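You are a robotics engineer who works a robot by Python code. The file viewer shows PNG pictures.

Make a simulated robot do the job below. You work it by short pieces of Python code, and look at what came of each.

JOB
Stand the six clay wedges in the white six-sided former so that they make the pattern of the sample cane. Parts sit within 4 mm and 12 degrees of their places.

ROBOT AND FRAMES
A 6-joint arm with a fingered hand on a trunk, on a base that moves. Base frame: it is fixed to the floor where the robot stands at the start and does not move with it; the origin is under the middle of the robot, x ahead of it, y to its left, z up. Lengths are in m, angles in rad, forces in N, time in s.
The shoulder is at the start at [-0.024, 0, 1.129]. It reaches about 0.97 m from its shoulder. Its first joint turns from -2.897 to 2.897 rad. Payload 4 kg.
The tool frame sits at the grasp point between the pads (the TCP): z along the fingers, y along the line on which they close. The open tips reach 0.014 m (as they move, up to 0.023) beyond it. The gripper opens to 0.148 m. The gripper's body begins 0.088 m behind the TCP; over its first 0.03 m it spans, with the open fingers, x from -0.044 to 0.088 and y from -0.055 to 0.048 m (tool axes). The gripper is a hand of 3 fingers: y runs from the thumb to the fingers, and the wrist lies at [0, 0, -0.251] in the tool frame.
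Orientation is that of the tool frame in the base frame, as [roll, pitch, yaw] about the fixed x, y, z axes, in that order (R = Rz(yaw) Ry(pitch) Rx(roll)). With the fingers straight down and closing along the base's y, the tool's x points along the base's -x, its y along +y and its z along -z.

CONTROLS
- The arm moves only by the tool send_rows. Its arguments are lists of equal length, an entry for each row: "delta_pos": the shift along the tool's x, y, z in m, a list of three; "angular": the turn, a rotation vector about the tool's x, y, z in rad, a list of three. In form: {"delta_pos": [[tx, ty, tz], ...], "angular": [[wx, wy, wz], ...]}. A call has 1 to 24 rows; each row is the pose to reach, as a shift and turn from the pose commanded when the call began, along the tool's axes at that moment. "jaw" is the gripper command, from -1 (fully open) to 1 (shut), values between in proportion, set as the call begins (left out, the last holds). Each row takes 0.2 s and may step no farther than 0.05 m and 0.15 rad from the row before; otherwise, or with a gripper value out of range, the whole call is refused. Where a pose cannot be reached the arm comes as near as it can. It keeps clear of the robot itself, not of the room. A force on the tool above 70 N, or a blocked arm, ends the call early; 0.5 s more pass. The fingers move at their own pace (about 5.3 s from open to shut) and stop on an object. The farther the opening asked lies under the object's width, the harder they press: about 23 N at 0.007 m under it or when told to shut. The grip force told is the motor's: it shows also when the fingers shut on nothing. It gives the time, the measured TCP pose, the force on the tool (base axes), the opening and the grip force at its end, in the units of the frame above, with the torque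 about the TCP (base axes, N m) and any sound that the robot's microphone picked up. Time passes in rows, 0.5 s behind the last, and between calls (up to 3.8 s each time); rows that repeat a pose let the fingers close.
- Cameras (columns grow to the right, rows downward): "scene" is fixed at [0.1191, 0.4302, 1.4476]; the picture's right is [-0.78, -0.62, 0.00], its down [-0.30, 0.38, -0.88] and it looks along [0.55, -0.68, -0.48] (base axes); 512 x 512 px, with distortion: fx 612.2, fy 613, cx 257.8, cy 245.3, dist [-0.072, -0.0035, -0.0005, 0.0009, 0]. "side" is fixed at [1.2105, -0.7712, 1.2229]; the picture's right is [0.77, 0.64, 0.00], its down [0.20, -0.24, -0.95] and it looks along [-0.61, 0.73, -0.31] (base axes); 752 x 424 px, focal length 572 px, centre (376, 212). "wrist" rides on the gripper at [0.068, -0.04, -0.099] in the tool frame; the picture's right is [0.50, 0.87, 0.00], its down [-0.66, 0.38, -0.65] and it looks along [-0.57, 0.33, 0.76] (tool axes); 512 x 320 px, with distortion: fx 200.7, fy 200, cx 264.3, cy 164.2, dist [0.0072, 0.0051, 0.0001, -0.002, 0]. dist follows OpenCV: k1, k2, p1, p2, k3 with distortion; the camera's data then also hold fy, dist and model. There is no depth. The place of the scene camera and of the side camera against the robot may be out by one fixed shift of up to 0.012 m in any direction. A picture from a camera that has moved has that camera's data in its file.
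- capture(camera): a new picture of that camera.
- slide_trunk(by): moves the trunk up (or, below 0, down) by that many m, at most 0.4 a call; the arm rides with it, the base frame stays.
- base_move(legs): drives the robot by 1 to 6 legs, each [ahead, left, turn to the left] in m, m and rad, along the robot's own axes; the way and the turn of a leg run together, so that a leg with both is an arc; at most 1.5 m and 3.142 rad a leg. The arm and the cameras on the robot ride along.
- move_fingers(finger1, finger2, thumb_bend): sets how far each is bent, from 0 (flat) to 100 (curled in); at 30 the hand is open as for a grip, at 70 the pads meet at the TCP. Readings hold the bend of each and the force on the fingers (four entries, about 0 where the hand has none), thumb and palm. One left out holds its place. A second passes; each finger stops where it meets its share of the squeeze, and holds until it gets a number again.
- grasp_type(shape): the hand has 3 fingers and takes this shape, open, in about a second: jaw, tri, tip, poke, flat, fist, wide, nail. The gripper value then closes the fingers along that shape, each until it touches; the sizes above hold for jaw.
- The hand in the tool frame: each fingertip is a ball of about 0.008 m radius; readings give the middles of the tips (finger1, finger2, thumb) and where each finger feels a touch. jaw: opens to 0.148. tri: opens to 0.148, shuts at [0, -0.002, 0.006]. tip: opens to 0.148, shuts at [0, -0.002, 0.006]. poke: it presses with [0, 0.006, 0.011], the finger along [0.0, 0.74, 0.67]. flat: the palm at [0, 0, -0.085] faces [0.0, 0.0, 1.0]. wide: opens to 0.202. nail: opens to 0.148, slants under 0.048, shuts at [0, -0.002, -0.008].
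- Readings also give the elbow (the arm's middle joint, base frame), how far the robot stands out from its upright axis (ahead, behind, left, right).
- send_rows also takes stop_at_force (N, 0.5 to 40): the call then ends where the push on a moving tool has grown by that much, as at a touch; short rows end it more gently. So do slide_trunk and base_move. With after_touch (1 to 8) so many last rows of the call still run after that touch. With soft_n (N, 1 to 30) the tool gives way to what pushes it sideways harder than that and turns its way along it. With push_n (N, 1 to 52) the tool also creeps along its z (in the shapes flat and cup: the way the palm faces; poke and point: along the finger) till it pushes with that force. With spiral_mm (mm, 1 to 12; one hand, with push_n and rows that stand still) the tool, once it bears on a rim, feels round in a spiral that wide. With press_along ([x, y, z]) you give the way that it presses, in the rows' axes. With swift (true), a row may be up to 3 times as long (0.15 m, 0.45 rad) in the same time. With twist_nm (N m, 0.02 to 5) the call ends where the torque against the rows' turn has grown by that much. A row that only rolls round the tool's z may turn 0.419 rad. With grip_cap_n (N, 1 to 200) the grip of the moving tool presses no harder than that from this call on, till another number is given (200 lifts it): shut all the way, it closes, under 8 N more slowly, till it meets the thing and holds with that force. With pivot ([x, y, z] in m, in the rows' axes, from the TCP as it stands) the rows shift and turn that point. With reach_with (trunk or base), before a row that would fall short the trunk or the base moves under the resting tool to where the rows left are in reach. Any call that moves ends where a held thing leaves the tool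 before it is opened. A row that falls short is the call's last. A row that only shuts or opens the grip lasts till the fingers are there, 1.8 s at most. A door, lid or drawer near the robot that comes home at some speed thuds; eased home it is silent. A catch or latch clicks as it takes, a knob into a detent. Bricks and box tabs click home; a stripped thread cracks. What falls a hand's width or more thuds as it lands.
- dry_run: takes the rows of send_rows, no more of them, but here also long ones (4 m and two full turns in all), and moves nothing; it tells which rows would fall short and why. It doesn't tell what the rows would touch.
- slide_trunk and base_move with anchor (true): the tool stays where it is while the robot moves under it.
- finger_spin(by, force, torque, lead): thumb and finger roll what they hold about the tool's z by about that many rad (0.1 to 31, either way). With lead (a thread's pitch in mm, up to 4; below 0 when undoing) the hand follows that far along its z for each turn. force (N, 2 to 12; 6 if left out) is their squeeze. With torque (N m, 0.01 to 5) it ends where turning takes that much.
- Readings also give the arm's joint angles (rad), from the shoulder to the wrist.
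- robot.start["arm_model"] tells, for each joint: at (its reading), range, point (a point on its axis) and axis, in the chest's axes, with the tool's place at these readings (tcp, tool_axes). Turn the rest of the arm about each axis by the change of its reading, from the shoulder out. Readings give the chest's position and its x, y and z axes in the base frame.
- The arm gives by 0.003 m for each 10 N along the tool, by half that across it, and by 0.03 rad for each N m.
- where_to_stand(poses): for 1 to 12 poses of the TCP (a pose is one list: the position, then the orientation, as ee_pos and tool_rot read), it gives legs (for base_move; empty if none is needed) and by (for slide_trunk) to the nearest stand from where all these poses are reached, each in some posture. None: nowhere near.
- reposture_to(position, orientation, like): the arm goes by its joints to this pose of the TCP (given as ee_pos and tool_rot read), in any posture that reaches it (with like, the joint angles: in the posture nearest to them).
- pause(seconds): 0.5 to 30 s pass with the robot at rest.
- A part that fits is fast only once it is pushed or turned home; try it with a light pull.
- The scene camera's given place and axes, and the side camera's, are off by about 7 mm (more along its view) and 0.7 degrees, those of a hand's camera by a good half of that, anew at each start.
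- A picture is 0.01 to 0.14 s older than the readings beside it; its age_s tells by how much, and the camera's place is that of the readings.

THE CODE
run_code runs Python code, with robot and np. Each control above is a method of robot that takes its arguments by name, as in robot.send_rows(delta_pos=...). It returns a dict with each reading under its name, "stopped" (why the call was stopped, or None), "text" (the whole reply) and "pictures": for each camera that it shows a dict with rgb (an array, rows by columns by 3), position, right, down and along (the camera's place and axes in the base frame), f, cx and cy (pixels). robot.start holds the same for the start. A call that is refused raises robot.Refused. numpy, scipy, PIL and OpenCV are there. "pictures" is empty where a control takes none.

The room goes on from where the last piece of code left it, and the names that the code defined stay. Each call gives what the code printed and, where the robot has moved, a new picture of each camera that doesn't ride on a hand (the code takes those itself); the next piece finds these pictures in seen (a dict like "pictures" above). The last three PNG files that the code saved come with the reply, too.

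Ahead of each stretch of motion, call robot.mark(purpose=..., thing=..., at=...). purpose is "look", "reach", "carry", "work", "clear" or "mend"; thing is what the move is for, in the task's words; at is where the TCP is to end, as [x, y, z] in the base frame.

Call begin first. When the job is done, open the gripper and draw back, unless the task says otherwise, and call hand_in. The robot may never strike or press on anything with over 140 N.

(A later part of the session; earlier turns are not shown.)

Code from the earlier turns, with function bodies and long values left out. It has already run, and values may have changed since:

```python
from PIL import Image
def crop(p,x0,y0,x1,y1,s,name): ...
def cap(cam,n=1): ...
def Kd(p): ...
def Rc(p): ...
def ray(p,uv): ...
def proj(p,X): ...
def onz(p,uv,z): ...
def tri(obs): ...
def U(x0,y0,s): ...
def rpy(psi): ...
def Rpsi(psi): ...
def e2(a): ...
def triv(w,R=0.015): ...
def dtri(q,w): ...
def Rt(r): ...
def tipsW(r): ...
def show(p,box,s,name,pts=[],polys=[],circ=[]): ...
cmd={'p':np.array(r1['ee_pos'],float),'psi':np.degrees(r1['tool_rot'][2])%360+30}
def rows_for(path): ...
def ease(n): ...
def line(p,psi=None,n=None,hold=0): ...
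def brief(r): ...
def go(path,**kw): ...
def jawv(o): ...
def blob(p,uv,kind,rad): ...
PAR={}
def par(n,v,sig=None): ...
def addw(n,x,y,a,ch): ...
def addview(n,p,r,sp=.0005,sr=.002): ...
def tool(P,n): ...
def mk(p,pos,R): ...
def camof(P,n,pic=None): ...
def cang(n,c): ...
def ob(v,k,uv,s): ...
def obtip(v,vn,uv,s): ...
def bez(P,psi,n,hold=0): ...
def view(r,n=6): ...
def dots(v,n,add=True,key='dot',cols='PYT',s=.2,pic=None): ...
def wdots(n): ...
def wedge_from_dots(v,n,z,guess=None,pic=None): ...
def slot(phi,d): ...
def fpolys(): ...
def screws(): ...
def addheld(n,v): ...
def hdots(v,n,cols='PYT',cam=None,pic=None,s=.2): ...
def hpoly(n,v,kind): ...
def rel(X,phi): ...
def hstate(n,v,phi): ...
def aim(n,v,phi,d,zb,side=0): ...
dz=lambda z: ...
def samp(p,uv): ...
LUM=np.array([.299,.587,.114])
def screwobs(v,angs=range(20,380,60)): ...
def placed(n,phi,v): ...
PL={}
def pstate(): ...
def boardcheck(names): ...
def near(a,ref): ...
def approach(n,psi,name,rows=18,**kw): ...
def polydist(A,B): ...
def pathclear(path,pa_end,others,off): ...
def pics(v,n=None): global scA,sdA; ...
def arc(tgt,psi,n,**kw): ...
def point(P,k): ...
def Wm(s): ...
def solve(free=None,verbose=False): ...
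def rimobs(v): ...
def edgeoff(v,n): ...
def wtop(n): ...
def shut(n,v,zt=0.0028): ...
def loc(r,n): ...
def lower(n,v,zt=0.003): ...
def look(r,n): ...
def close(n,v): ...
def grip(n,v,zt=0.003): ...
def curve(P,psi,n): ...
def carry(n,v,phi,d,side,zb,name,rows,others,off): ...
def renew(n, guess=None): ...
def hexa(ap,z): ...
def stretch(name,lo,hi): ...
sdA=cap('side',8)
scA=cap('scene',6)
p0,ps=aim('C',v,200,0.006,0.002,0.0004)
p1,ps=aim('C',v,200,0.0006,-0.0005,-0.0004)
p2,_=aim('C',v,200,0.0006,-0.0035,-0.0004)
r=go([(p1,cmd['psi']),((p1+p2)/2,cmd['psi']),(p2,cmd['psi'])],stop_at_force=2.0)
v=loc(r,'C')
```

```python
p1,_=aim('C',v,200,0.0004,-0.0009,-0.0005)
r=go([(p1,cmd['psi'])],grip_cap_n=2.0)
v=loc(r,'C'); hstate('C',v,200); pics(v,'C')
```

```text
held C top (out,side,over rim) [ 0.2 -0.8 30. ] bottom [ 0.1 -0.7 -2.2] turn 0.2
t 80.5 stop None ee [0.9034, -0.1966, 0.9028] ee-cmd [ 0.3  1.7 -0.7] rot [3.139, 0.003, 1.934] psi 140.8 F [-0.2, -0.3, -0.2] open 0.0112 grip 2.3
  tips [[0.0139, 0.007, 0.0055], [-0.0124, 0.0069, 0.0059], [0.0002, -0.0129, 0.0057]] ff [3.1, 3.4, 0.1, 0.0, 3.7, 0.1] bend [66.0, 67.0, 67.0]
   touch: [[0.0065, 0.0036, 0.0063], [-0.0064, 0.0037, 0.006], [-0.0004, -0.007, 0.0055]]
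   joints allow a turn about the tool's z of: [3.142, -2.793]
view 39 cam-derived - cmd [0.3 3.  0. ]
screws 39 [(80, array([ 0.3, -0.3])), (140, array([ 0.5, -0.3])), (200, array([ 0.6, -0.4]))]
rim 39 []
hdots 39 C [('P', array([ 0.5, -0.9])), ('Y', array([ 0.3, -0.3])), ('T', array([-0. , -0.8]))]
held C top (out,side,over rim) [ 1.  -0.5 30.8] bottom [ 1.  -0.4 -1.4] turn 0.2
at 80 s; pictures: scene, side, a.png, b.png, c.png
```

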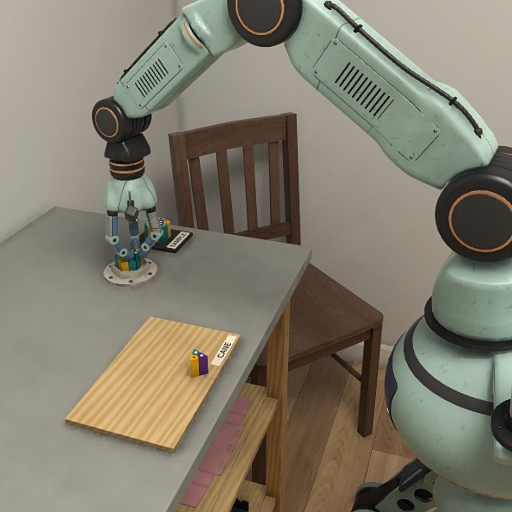

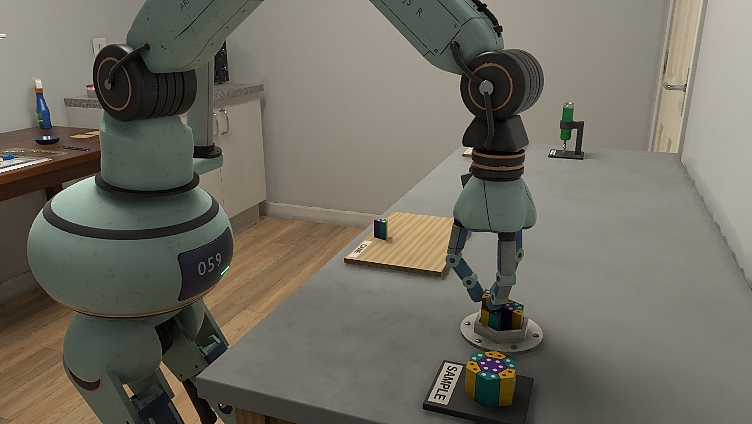

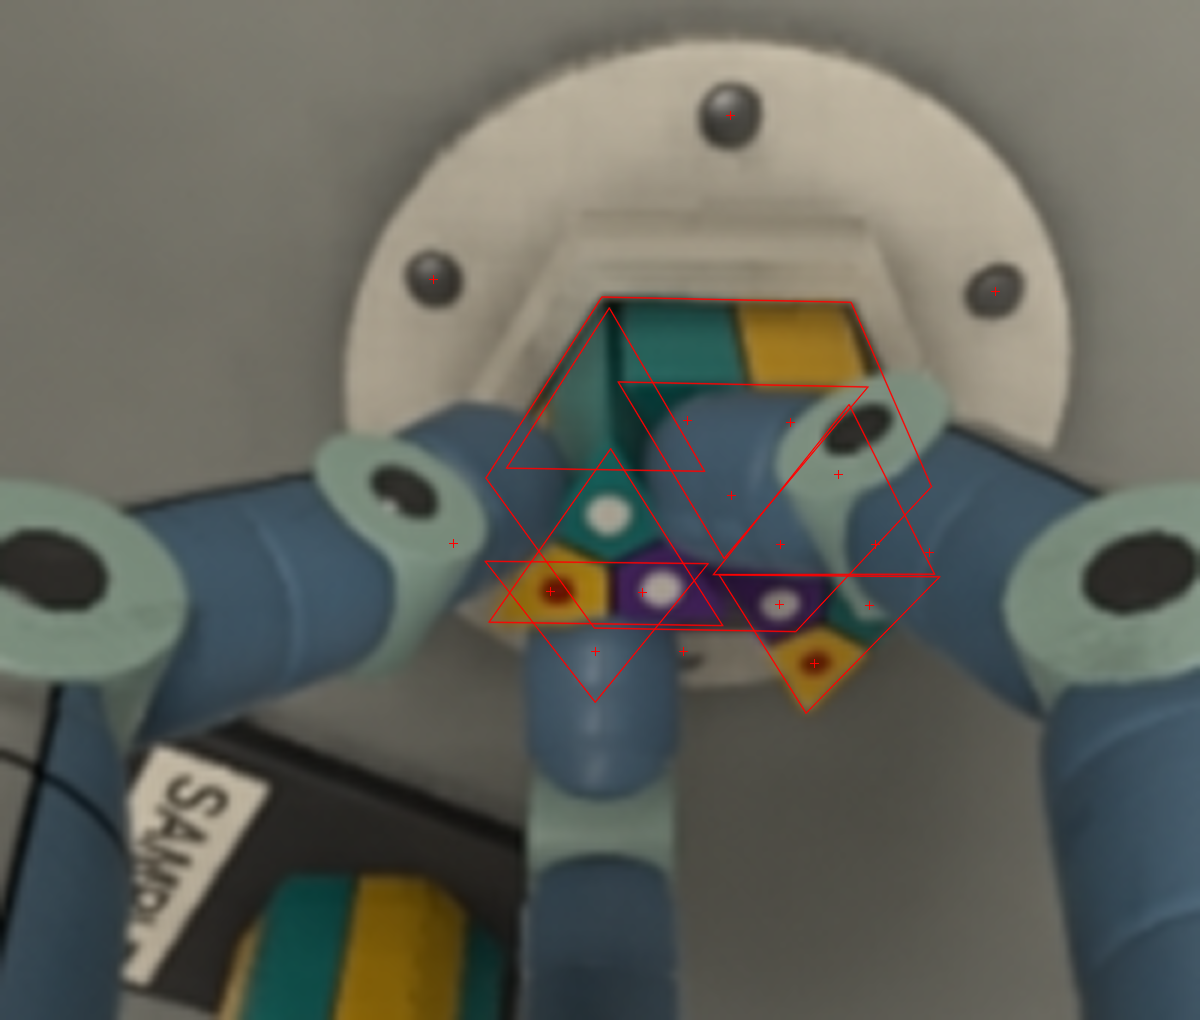

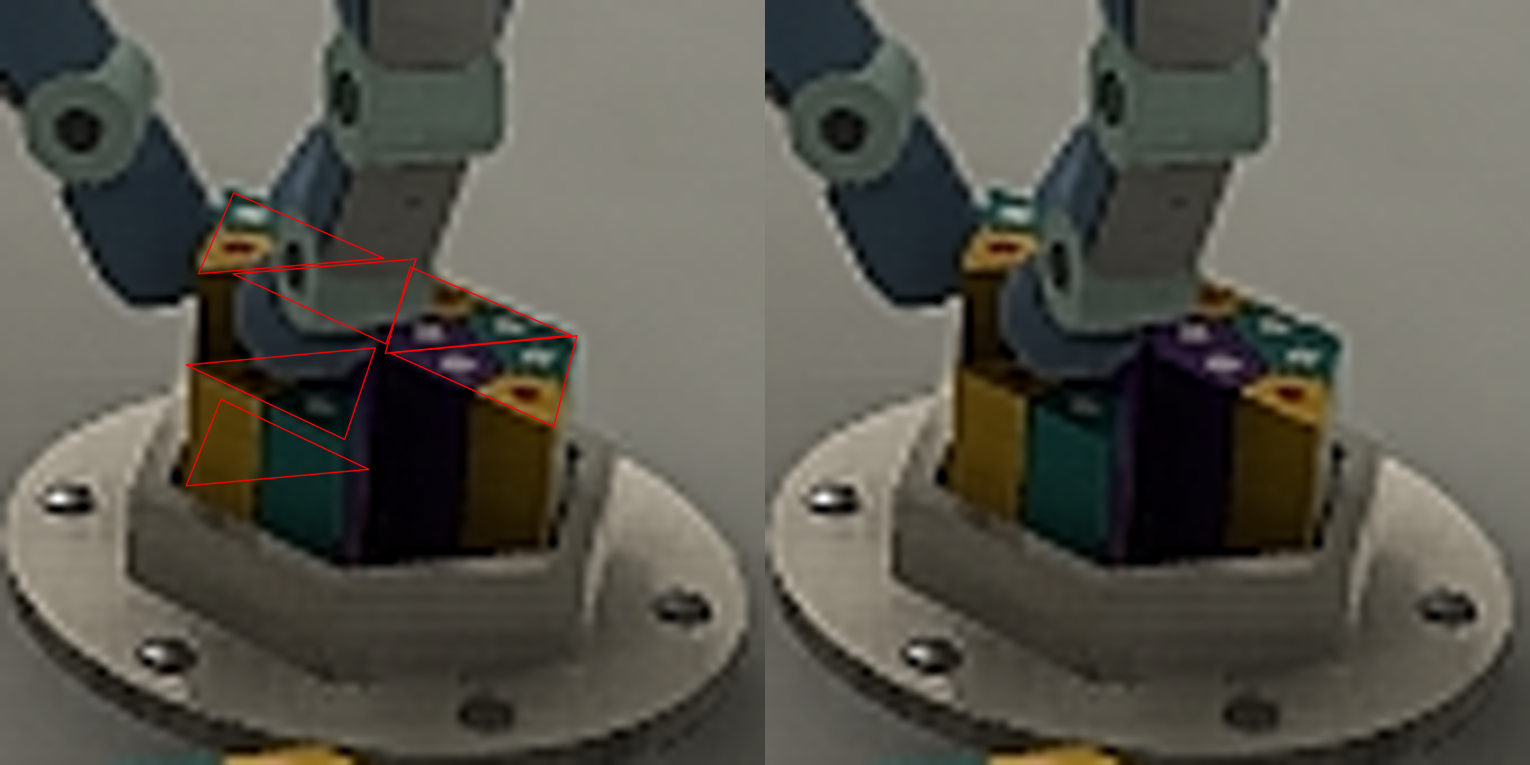

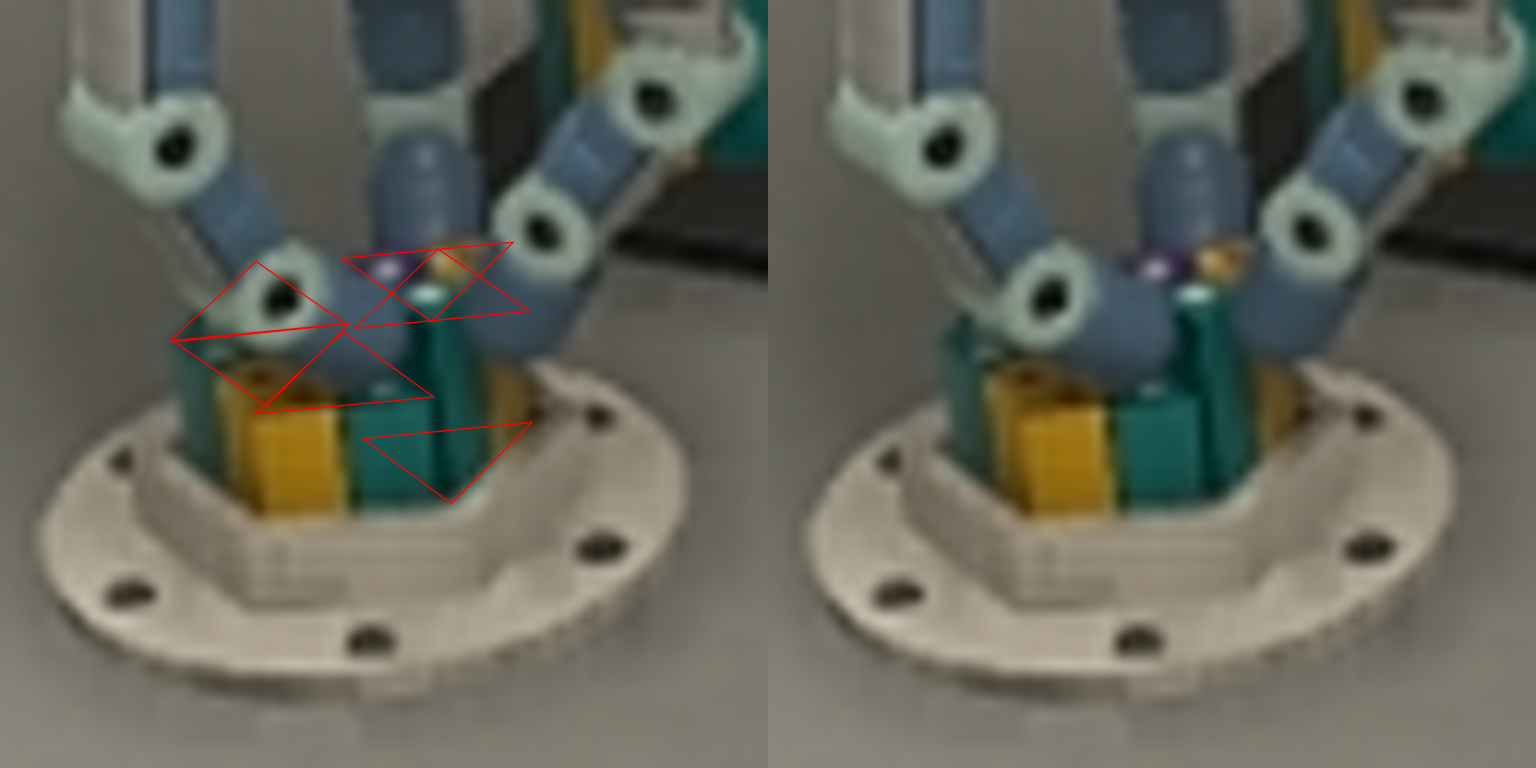

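```python
ims=[]
for k in ['36','38',v]:
    c=camof(PAR,k); a=show(c,(245,98,285,140),13,None,[hpoly('C',k,'bot'),hpoly('C',k,'top')],[hexa(.0244,PAR['fm'][5]-.003)] if 0 else [])
    ims.append(np.clip(a.astype(float)*1.6,0,255).astype(np.uint8))
Image.fromarray(np.hstack(ims)).save('a.png')
```

```text
at 80 s; pictures: a.png
```

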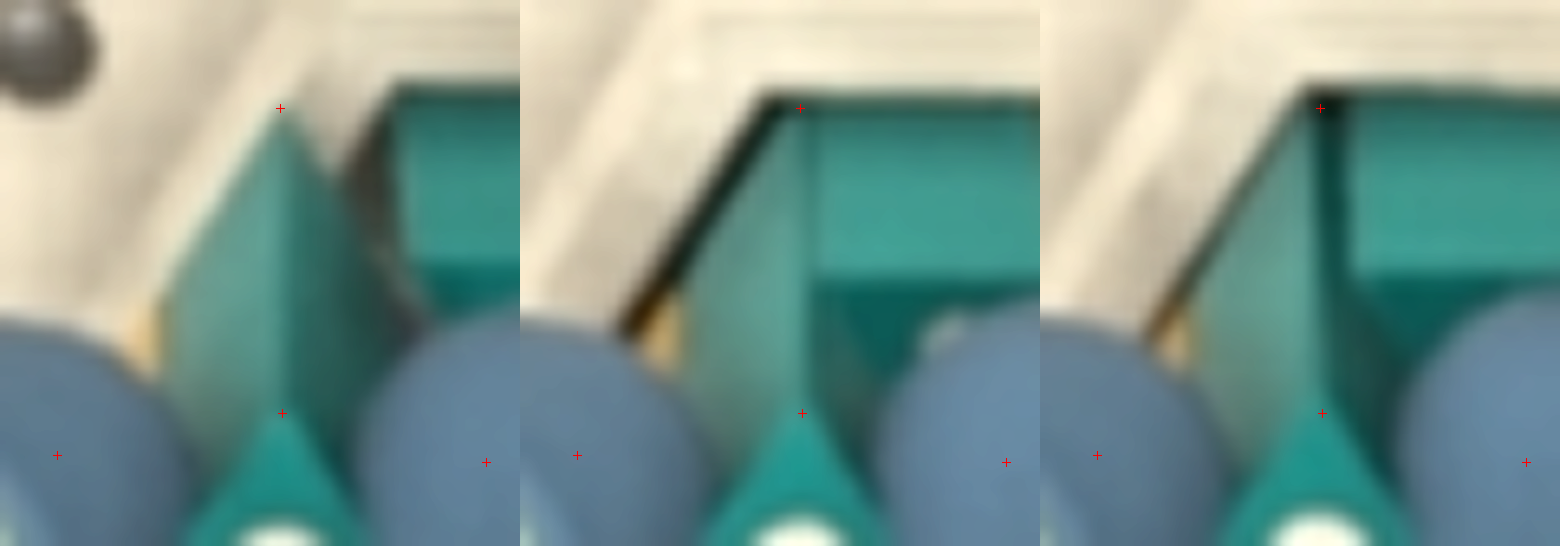

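```python
def gapprof(v,phi):
    c=camof(PAR,v); f=PAR['fm']; a=phi+f[2]+10; n=e2(a); t=e2(a+90); sg=np.sign((c['position'][:2]-f[:2])@t); xs=np.arange(.027,.0215,-.0004)
    X=np.array([[np.r_[f[:2]+x*n+sg*s*t,f[5]] for x in xs] for s in np.linspace(.003,.010,9)])
    print(v,(samp(c,proj(c,X.reshape(-1,3)).reshape(9,-1,2)).mean(0)@LUM).round().astype(int))
r=go([(cmd['p']+np.r_[-0.0006*e2(200),0.0003],cmd['psi'])])
v=loc(r,'C'); t,b,da=hstate('C',v,200)
for k in ['37','38','39',v]: gapprof(k,200)
e=rel(b,200)
if -0.2<e[0]<0.65:
    robot.mark(purpose='clear',thing='fifth clay wedge',at=(cmd['p']+dz(.03)).tolist())
    r=go([(cmd['p'],cmd['psi'])],jaw=jawv(0.019))
    v=loc(r,None); placed('C',200,v); solve(['wCp']); pstate(); pics(v); boardcheck('D')
else: pics(v,'C')
```

```text
t 81.2 stop None ee [0.9034, -0.1966, 0.9028] ee-cmd [-0.3  1.5 -1. ] rot [3.139, 0.003, 1.934] psi 140.8 F [-1.2, -0.5, 0.3] open 0.0105 grip 2.1
  tips [[0.0139, 0.007, 0.0055], [-0.0124, 0.0069, 0.0059], [0.0002, -0.0129, 0.0057]] ff [2.1, 2.3, 0.0, 0.1, 2.6, 0.0] bend [66.0, 67.0, 67.0]
   touch: [[0.0079, 0.0044, 0.0063], [-0.0063, 0.0046, 0.0066], [0.0006, -0.0069, 0.0062]]
   joints allow a turn about the tool's z of: [3.142, -2.793]
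view 40 cam-derived - cmd [-0.3  2.9 -0.3]
screws 40 [(80, array([ 0.3, -0.3])), (140, array([ 0.5, -0.4])), (200, array([ 0.5, -0.5]))]
rim 40 []
hdots 40 C [('P', array([ 0.9, -1.2])), ('Y', array([ 0.6, -0.6])), ('T', array([ 0. , -1.2]))]
held C top (out,side,over rim) [ 1.  -0.5 30.8] bottom [ 0.9 -0.4 -1.4] turn 0.2
37 [125 122 111  90  63  46  50  65  78  82  83  82  82  83]
38 [129 127 115  94  67  41  25  29  47  64  74  77  78  78]
39 [127 124 114  92  70  61  66  75  80  81  81  81  80  78]
40 [124 122 112  90  63  47  50  63  73  77  77  77  76  75]
at 81 s; pictures: scene, side, a.png, b.png, c.png
```

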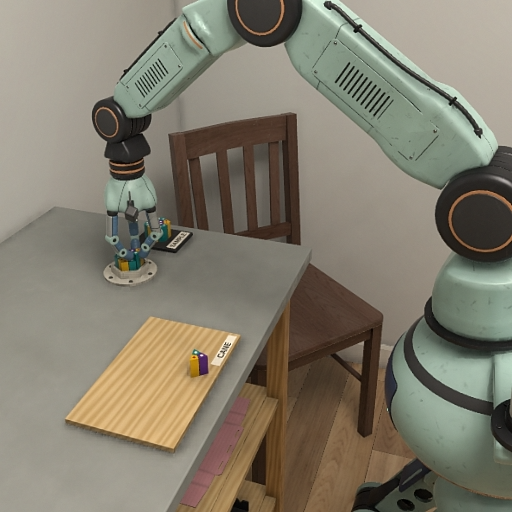

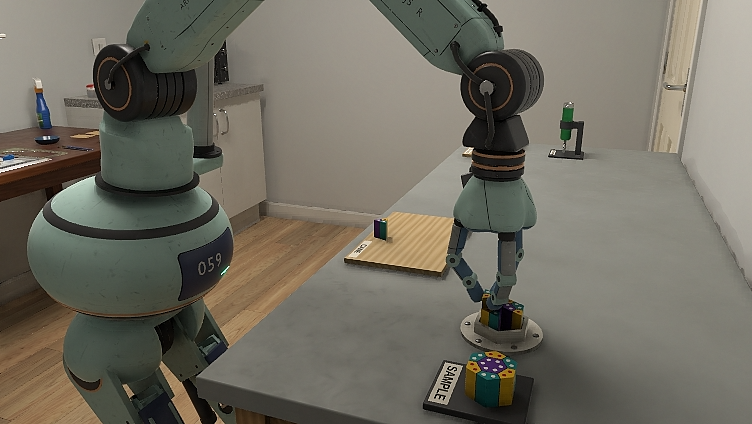

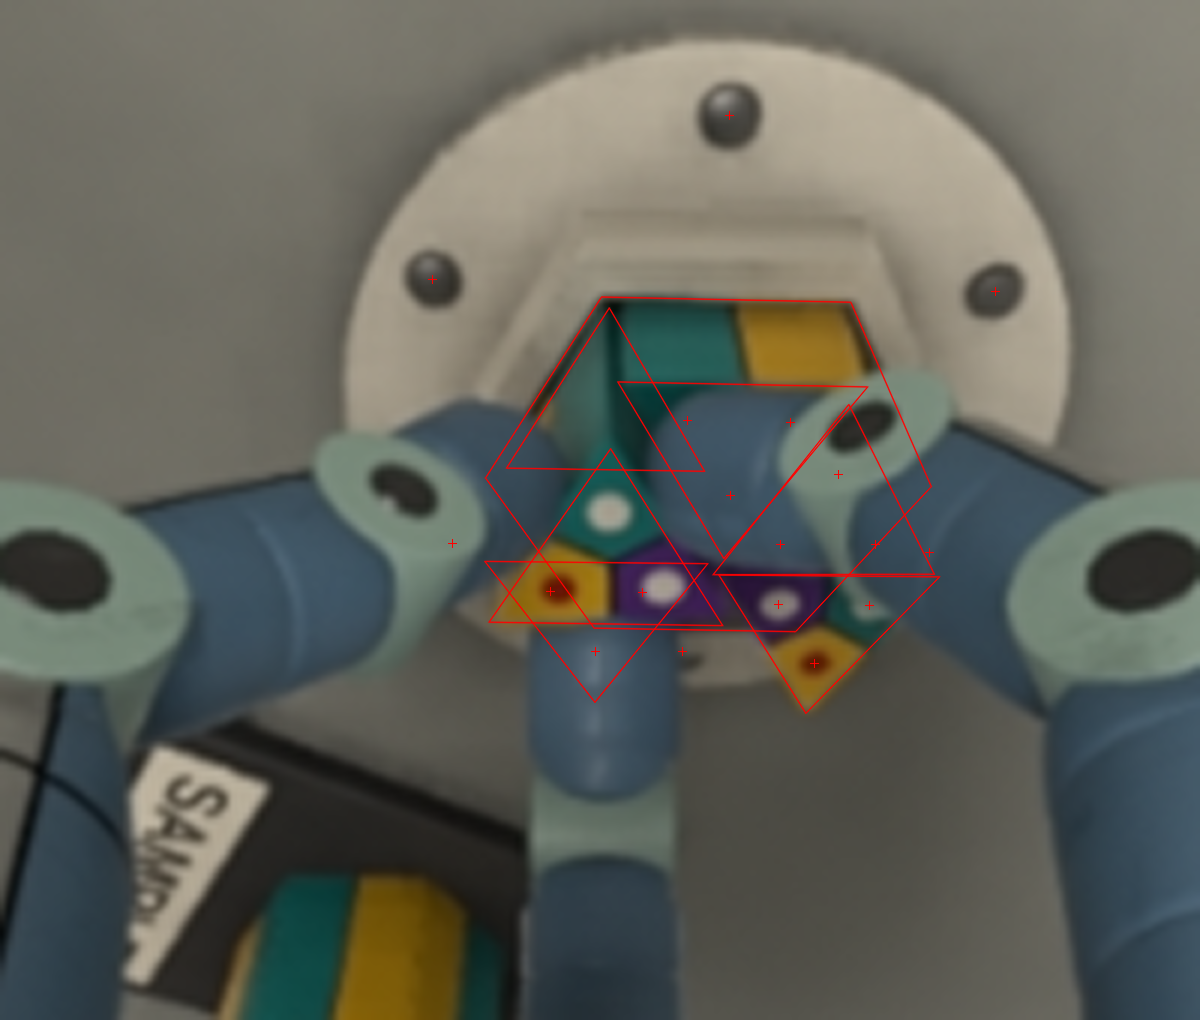

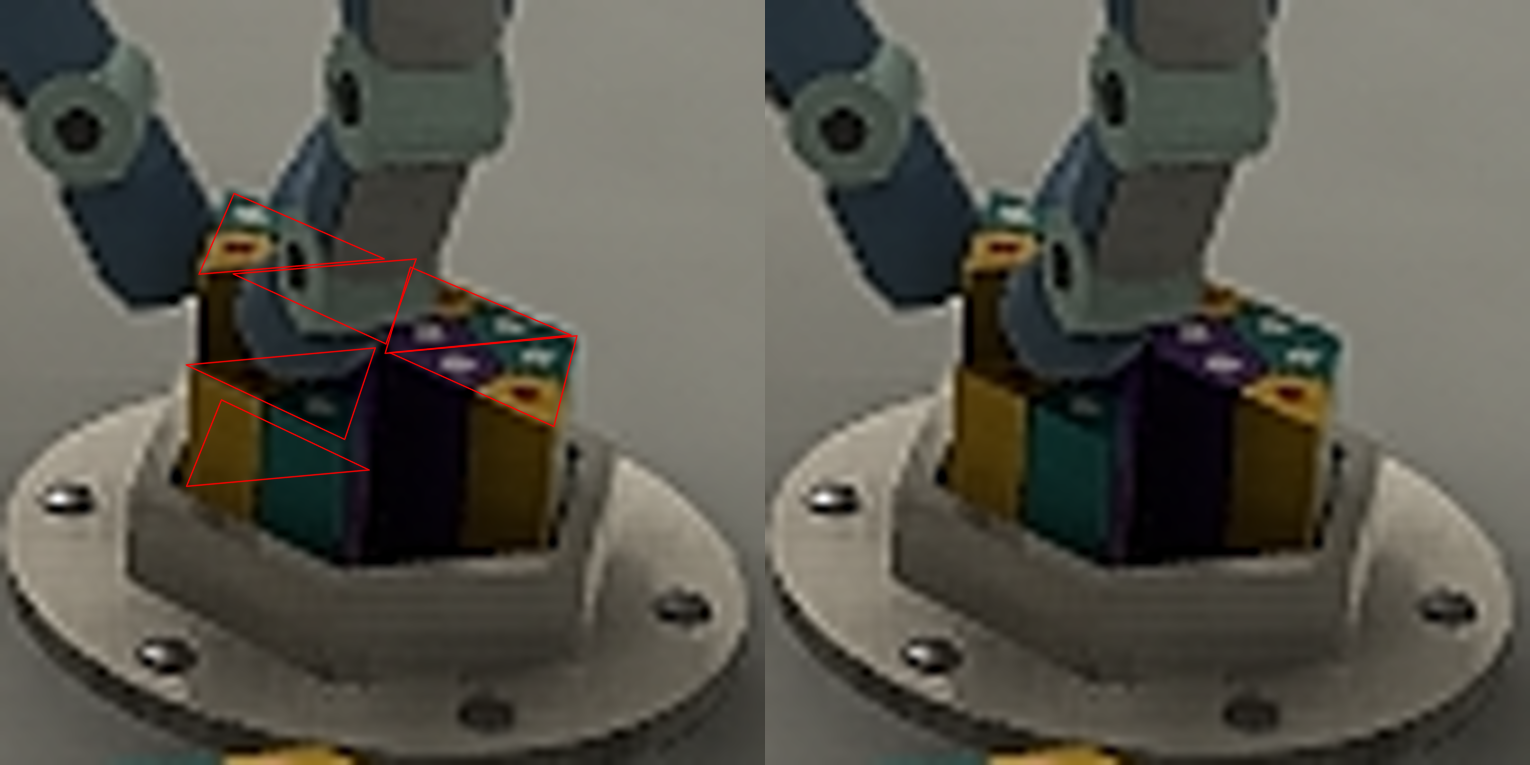

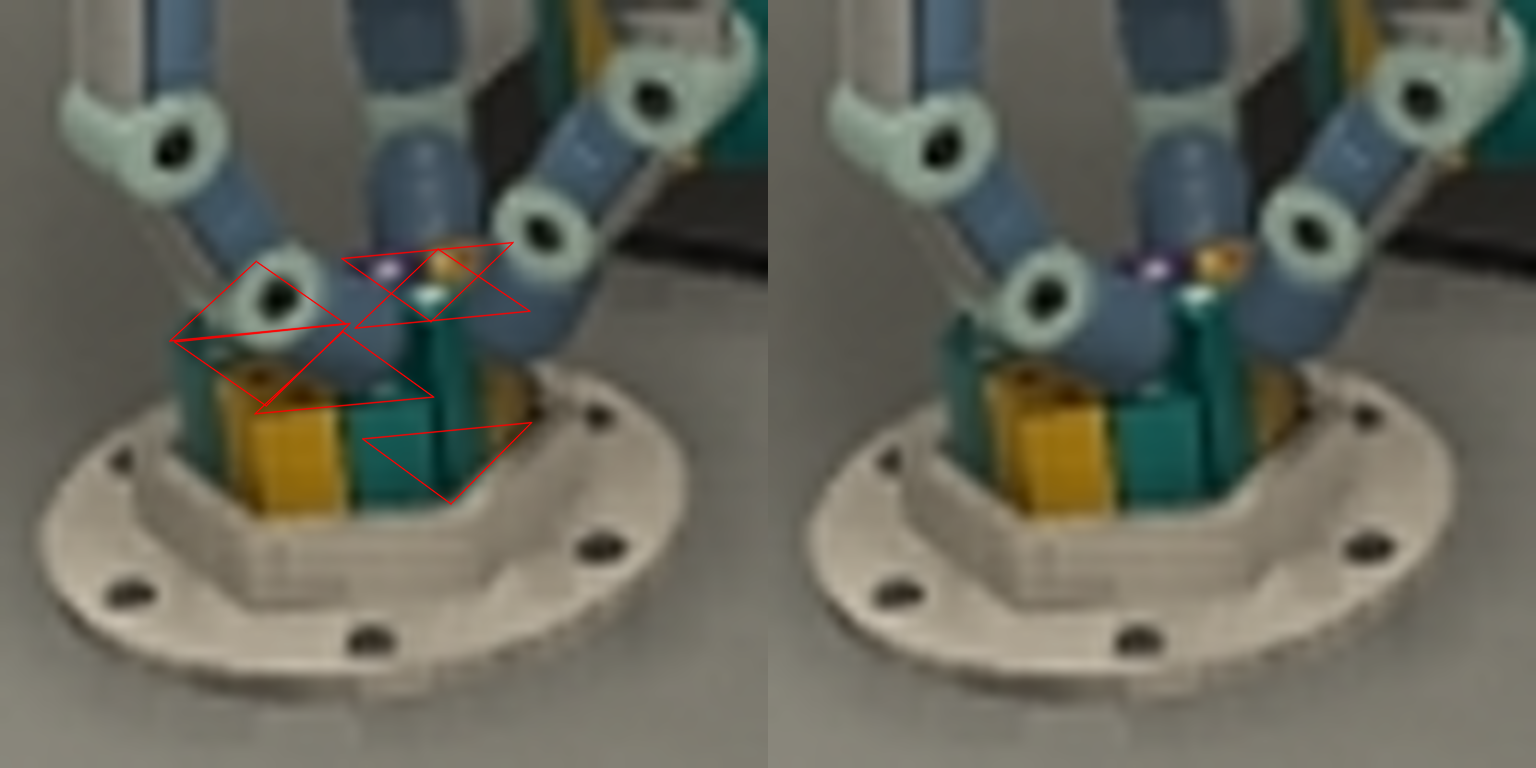

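```python
r=go([(cmd['p']+np.r_[-0.0003*e2(200),0.0006],cmd['psi'])])
v=loc(r,'C'); t,b,da=hstate('C',v,200); gapprof(v,200)
e=rel(b,200)
if -0.2<e[0]<1.05 and e[2]<0.3:
    robot.mark(purpose='clear',thing='fifth clay wedge',at=(cmd['p']+dz(.03)).tolist())
    r=go([(cmd['p'],cmd['psi'])],jaw=jawv(0.018))
    v=loc(r,None); placed('C',200,v); solve(['wCp']); pstate(); pics(v); boardcheck('D')
else: pics(v,'C')
```

```text
t 81.7 stop None ee [0.9044, -0.1955, 0.9055] ee-cmd [0.5 2.5 1.1] rot [3.139, 0.003, 1.934] psi 140.8 F [-0.5, -0.5, -0.6] open 0.0113 grip 1.7
  tips [[0.0139, 0.007, 0.0055], [-0.0132, 0.0077, 0.0055], [0.0002, -0.0129, 0.0057]] ff [1.8, 2.5, 0.1, 0.1, 2.5, 0.0] bend [66.0, 67.0, 67.0]
   touch: [[0.0071, 0.0041, 0.0063], [-0.0063, 0.0042, 0.0064], [-0.0009, -0.0059, 0.0055]]
   joints allow a turn about the tool's z of: [3.142, -2.793]
view 41 cam-derived - cmd [-0.3  2.7  0.7]
screws 41 [(80, array([ 0.2, -0.5])), (140, array([ 0.2, -0.5])), (200, array([ 0.1, -0.4]))]
rim 41 []
hdots 41 C [('P', array([ 0.4, -0.6])), ('Y', array([ 0.2, -0.6])), ('T', array([-0. , -0.9]))]
held C top (out,side,over rim) [-0.  -0.7 32.7] bottom [-0.1 -0.6  0.5] turn 0.2
41 [133 129 116  93  66  44  32  30  31  32  38  50  65  77]
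at 82 s; pictures: scene, side, a.png, b.png, c.png
```

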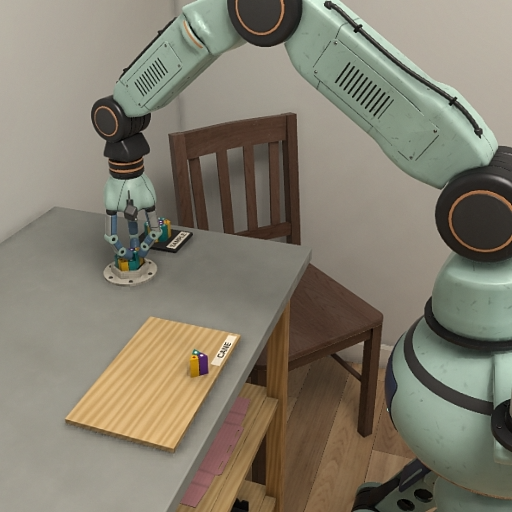

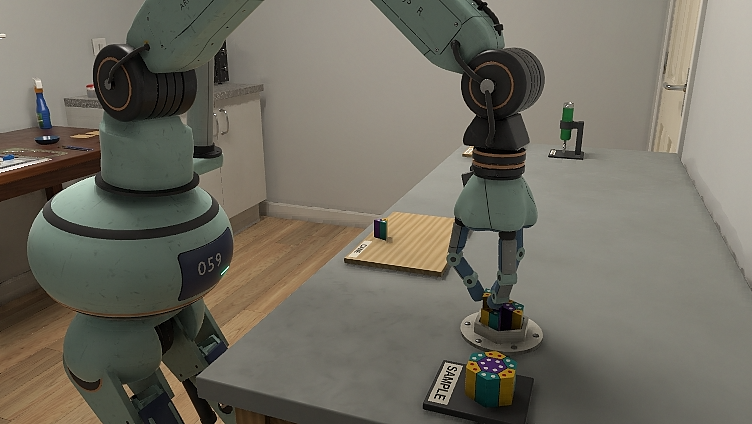

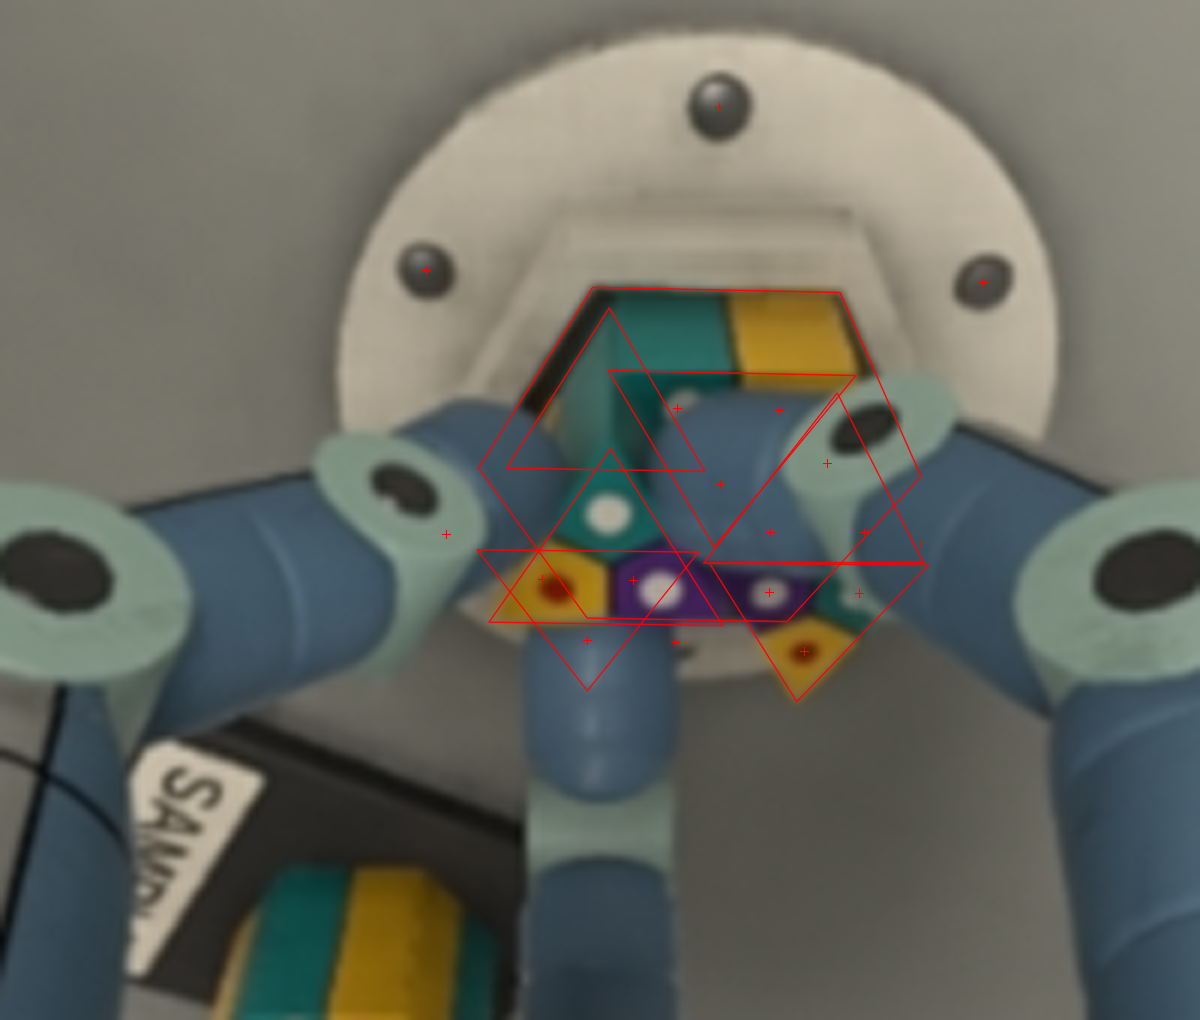

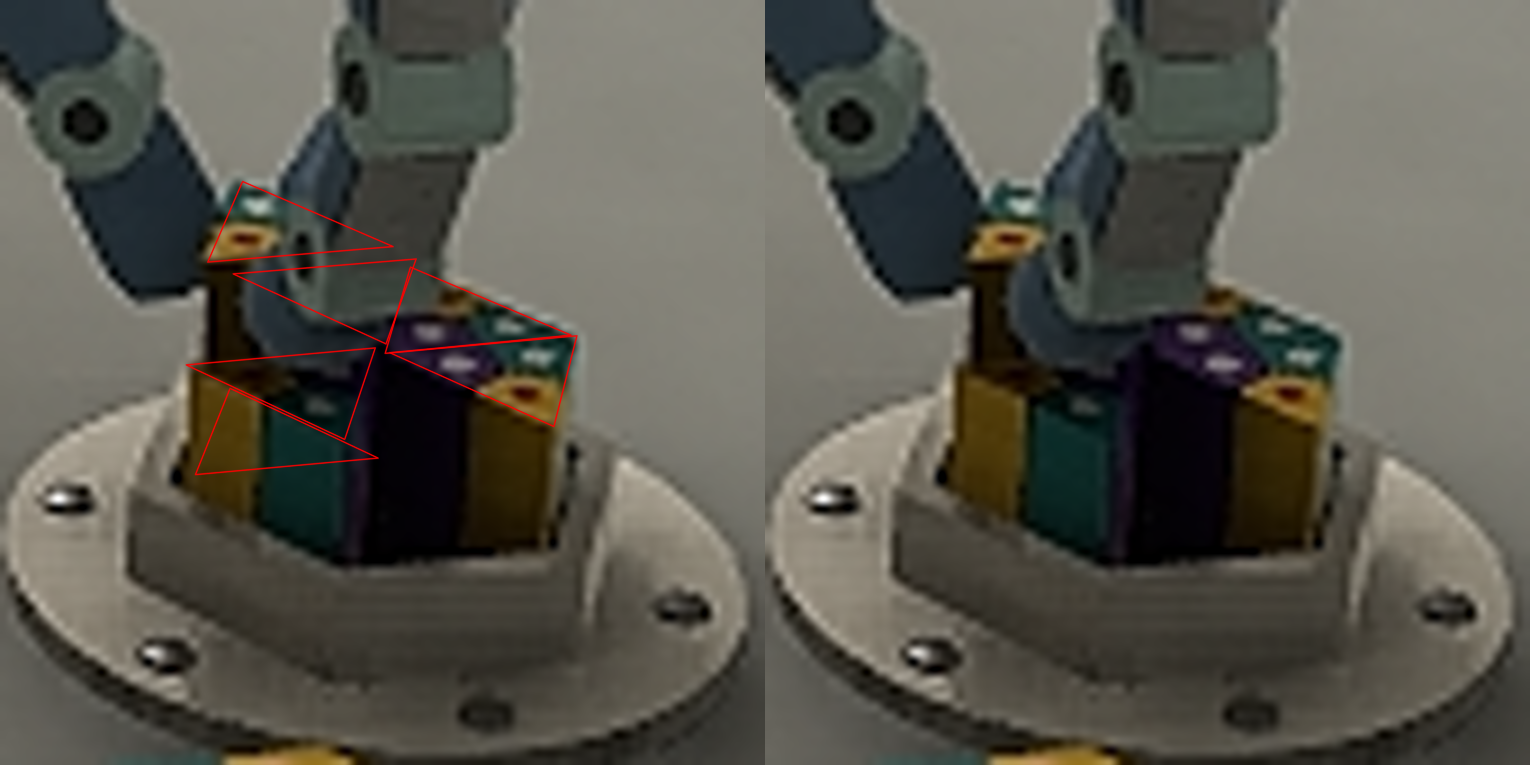

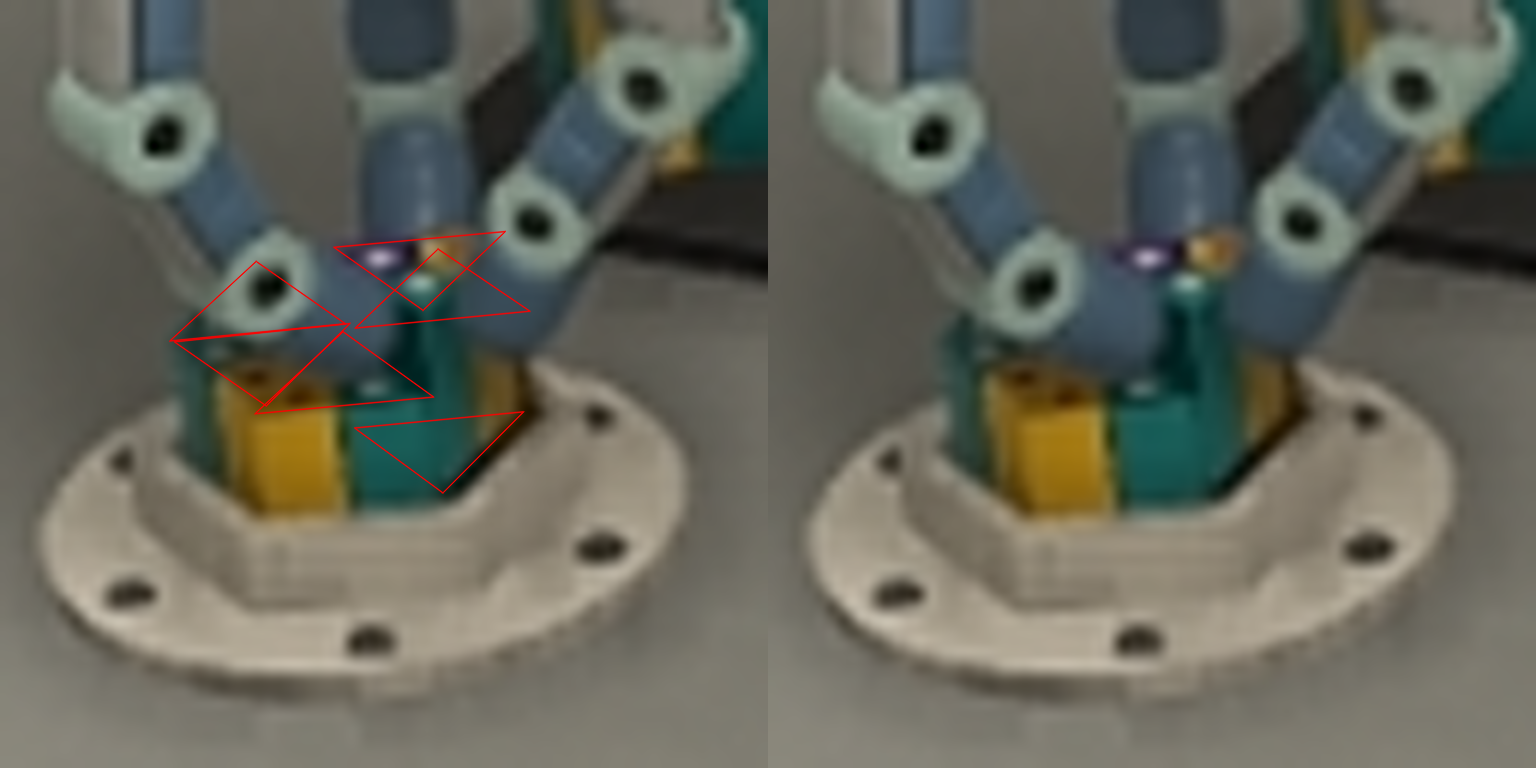

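```python
robot.mark(purpose='clear',thing='fifth clay wedge',at=(cmd['p']+dz(.03)).tolist())
r=go([(cmd['p'],cmd['psi'])],jaw=jawv(0.019))
v=loc(r,None); placed('C',200,v); solve(['wCp']); pstate(); pics(v); boardcheck('D')
```

```text
t 82.7 stop None ee [0.9042, -0.1955, 0.9054] ee-cmd [0.3 2.5 1. ] rot [3.139, 0.003, 1.934] psi 140.8 F [-0.4, -0.5, 0.9] open 0.0182 grip 0.0
  tips [[0.0161, 0.0073, 0.0059], [-0.0148, 0.0098, 0.0055], [0.0001, -0.0186, 0.0055]] ff [0.0, 0.0, 0.0, 0.0, 0.1, 0.1] bend [65.0, 65.0, 65.0]
   mean force: [-0.07, 0.27, 0.03]
   joints allow a turn about the tool's z of: [3.142, -2.793]
view 42 cam-derived - cmd [-0.5  2.7  0.7]
screws 42 [(80, array([ 0.2, -0.4])), (140, array([ 0.1, -0.5])), (200, array([ 0.1, -0.3]))]
rim 42 []
42 Cp [('P', array([-6.5,  1.7])), ('Y', array([ 1.3, -6.5])), ('T', array([-6. , -6.1]))]
Ap 260 [ 1.6 -0.4 17.9] turn 0.6
Bp 20 [ 1.5 -1.2 17.9] turn 0.7
Fp 140 [ 1.2 -0.6 17.9] turn 0.0
Ep 80 [-0.9 -0.8 17.9] turn 1.5
Cp 200 [ 8.  -1.8 18. ] turn -4.9
sc D [('P', array([-0., -0.])), ('Y', array([0.1, 0. ])), ('T', array([0., 0.]))]
at 83 s; pictures: scene, side, a.png, b.png, c.png
```

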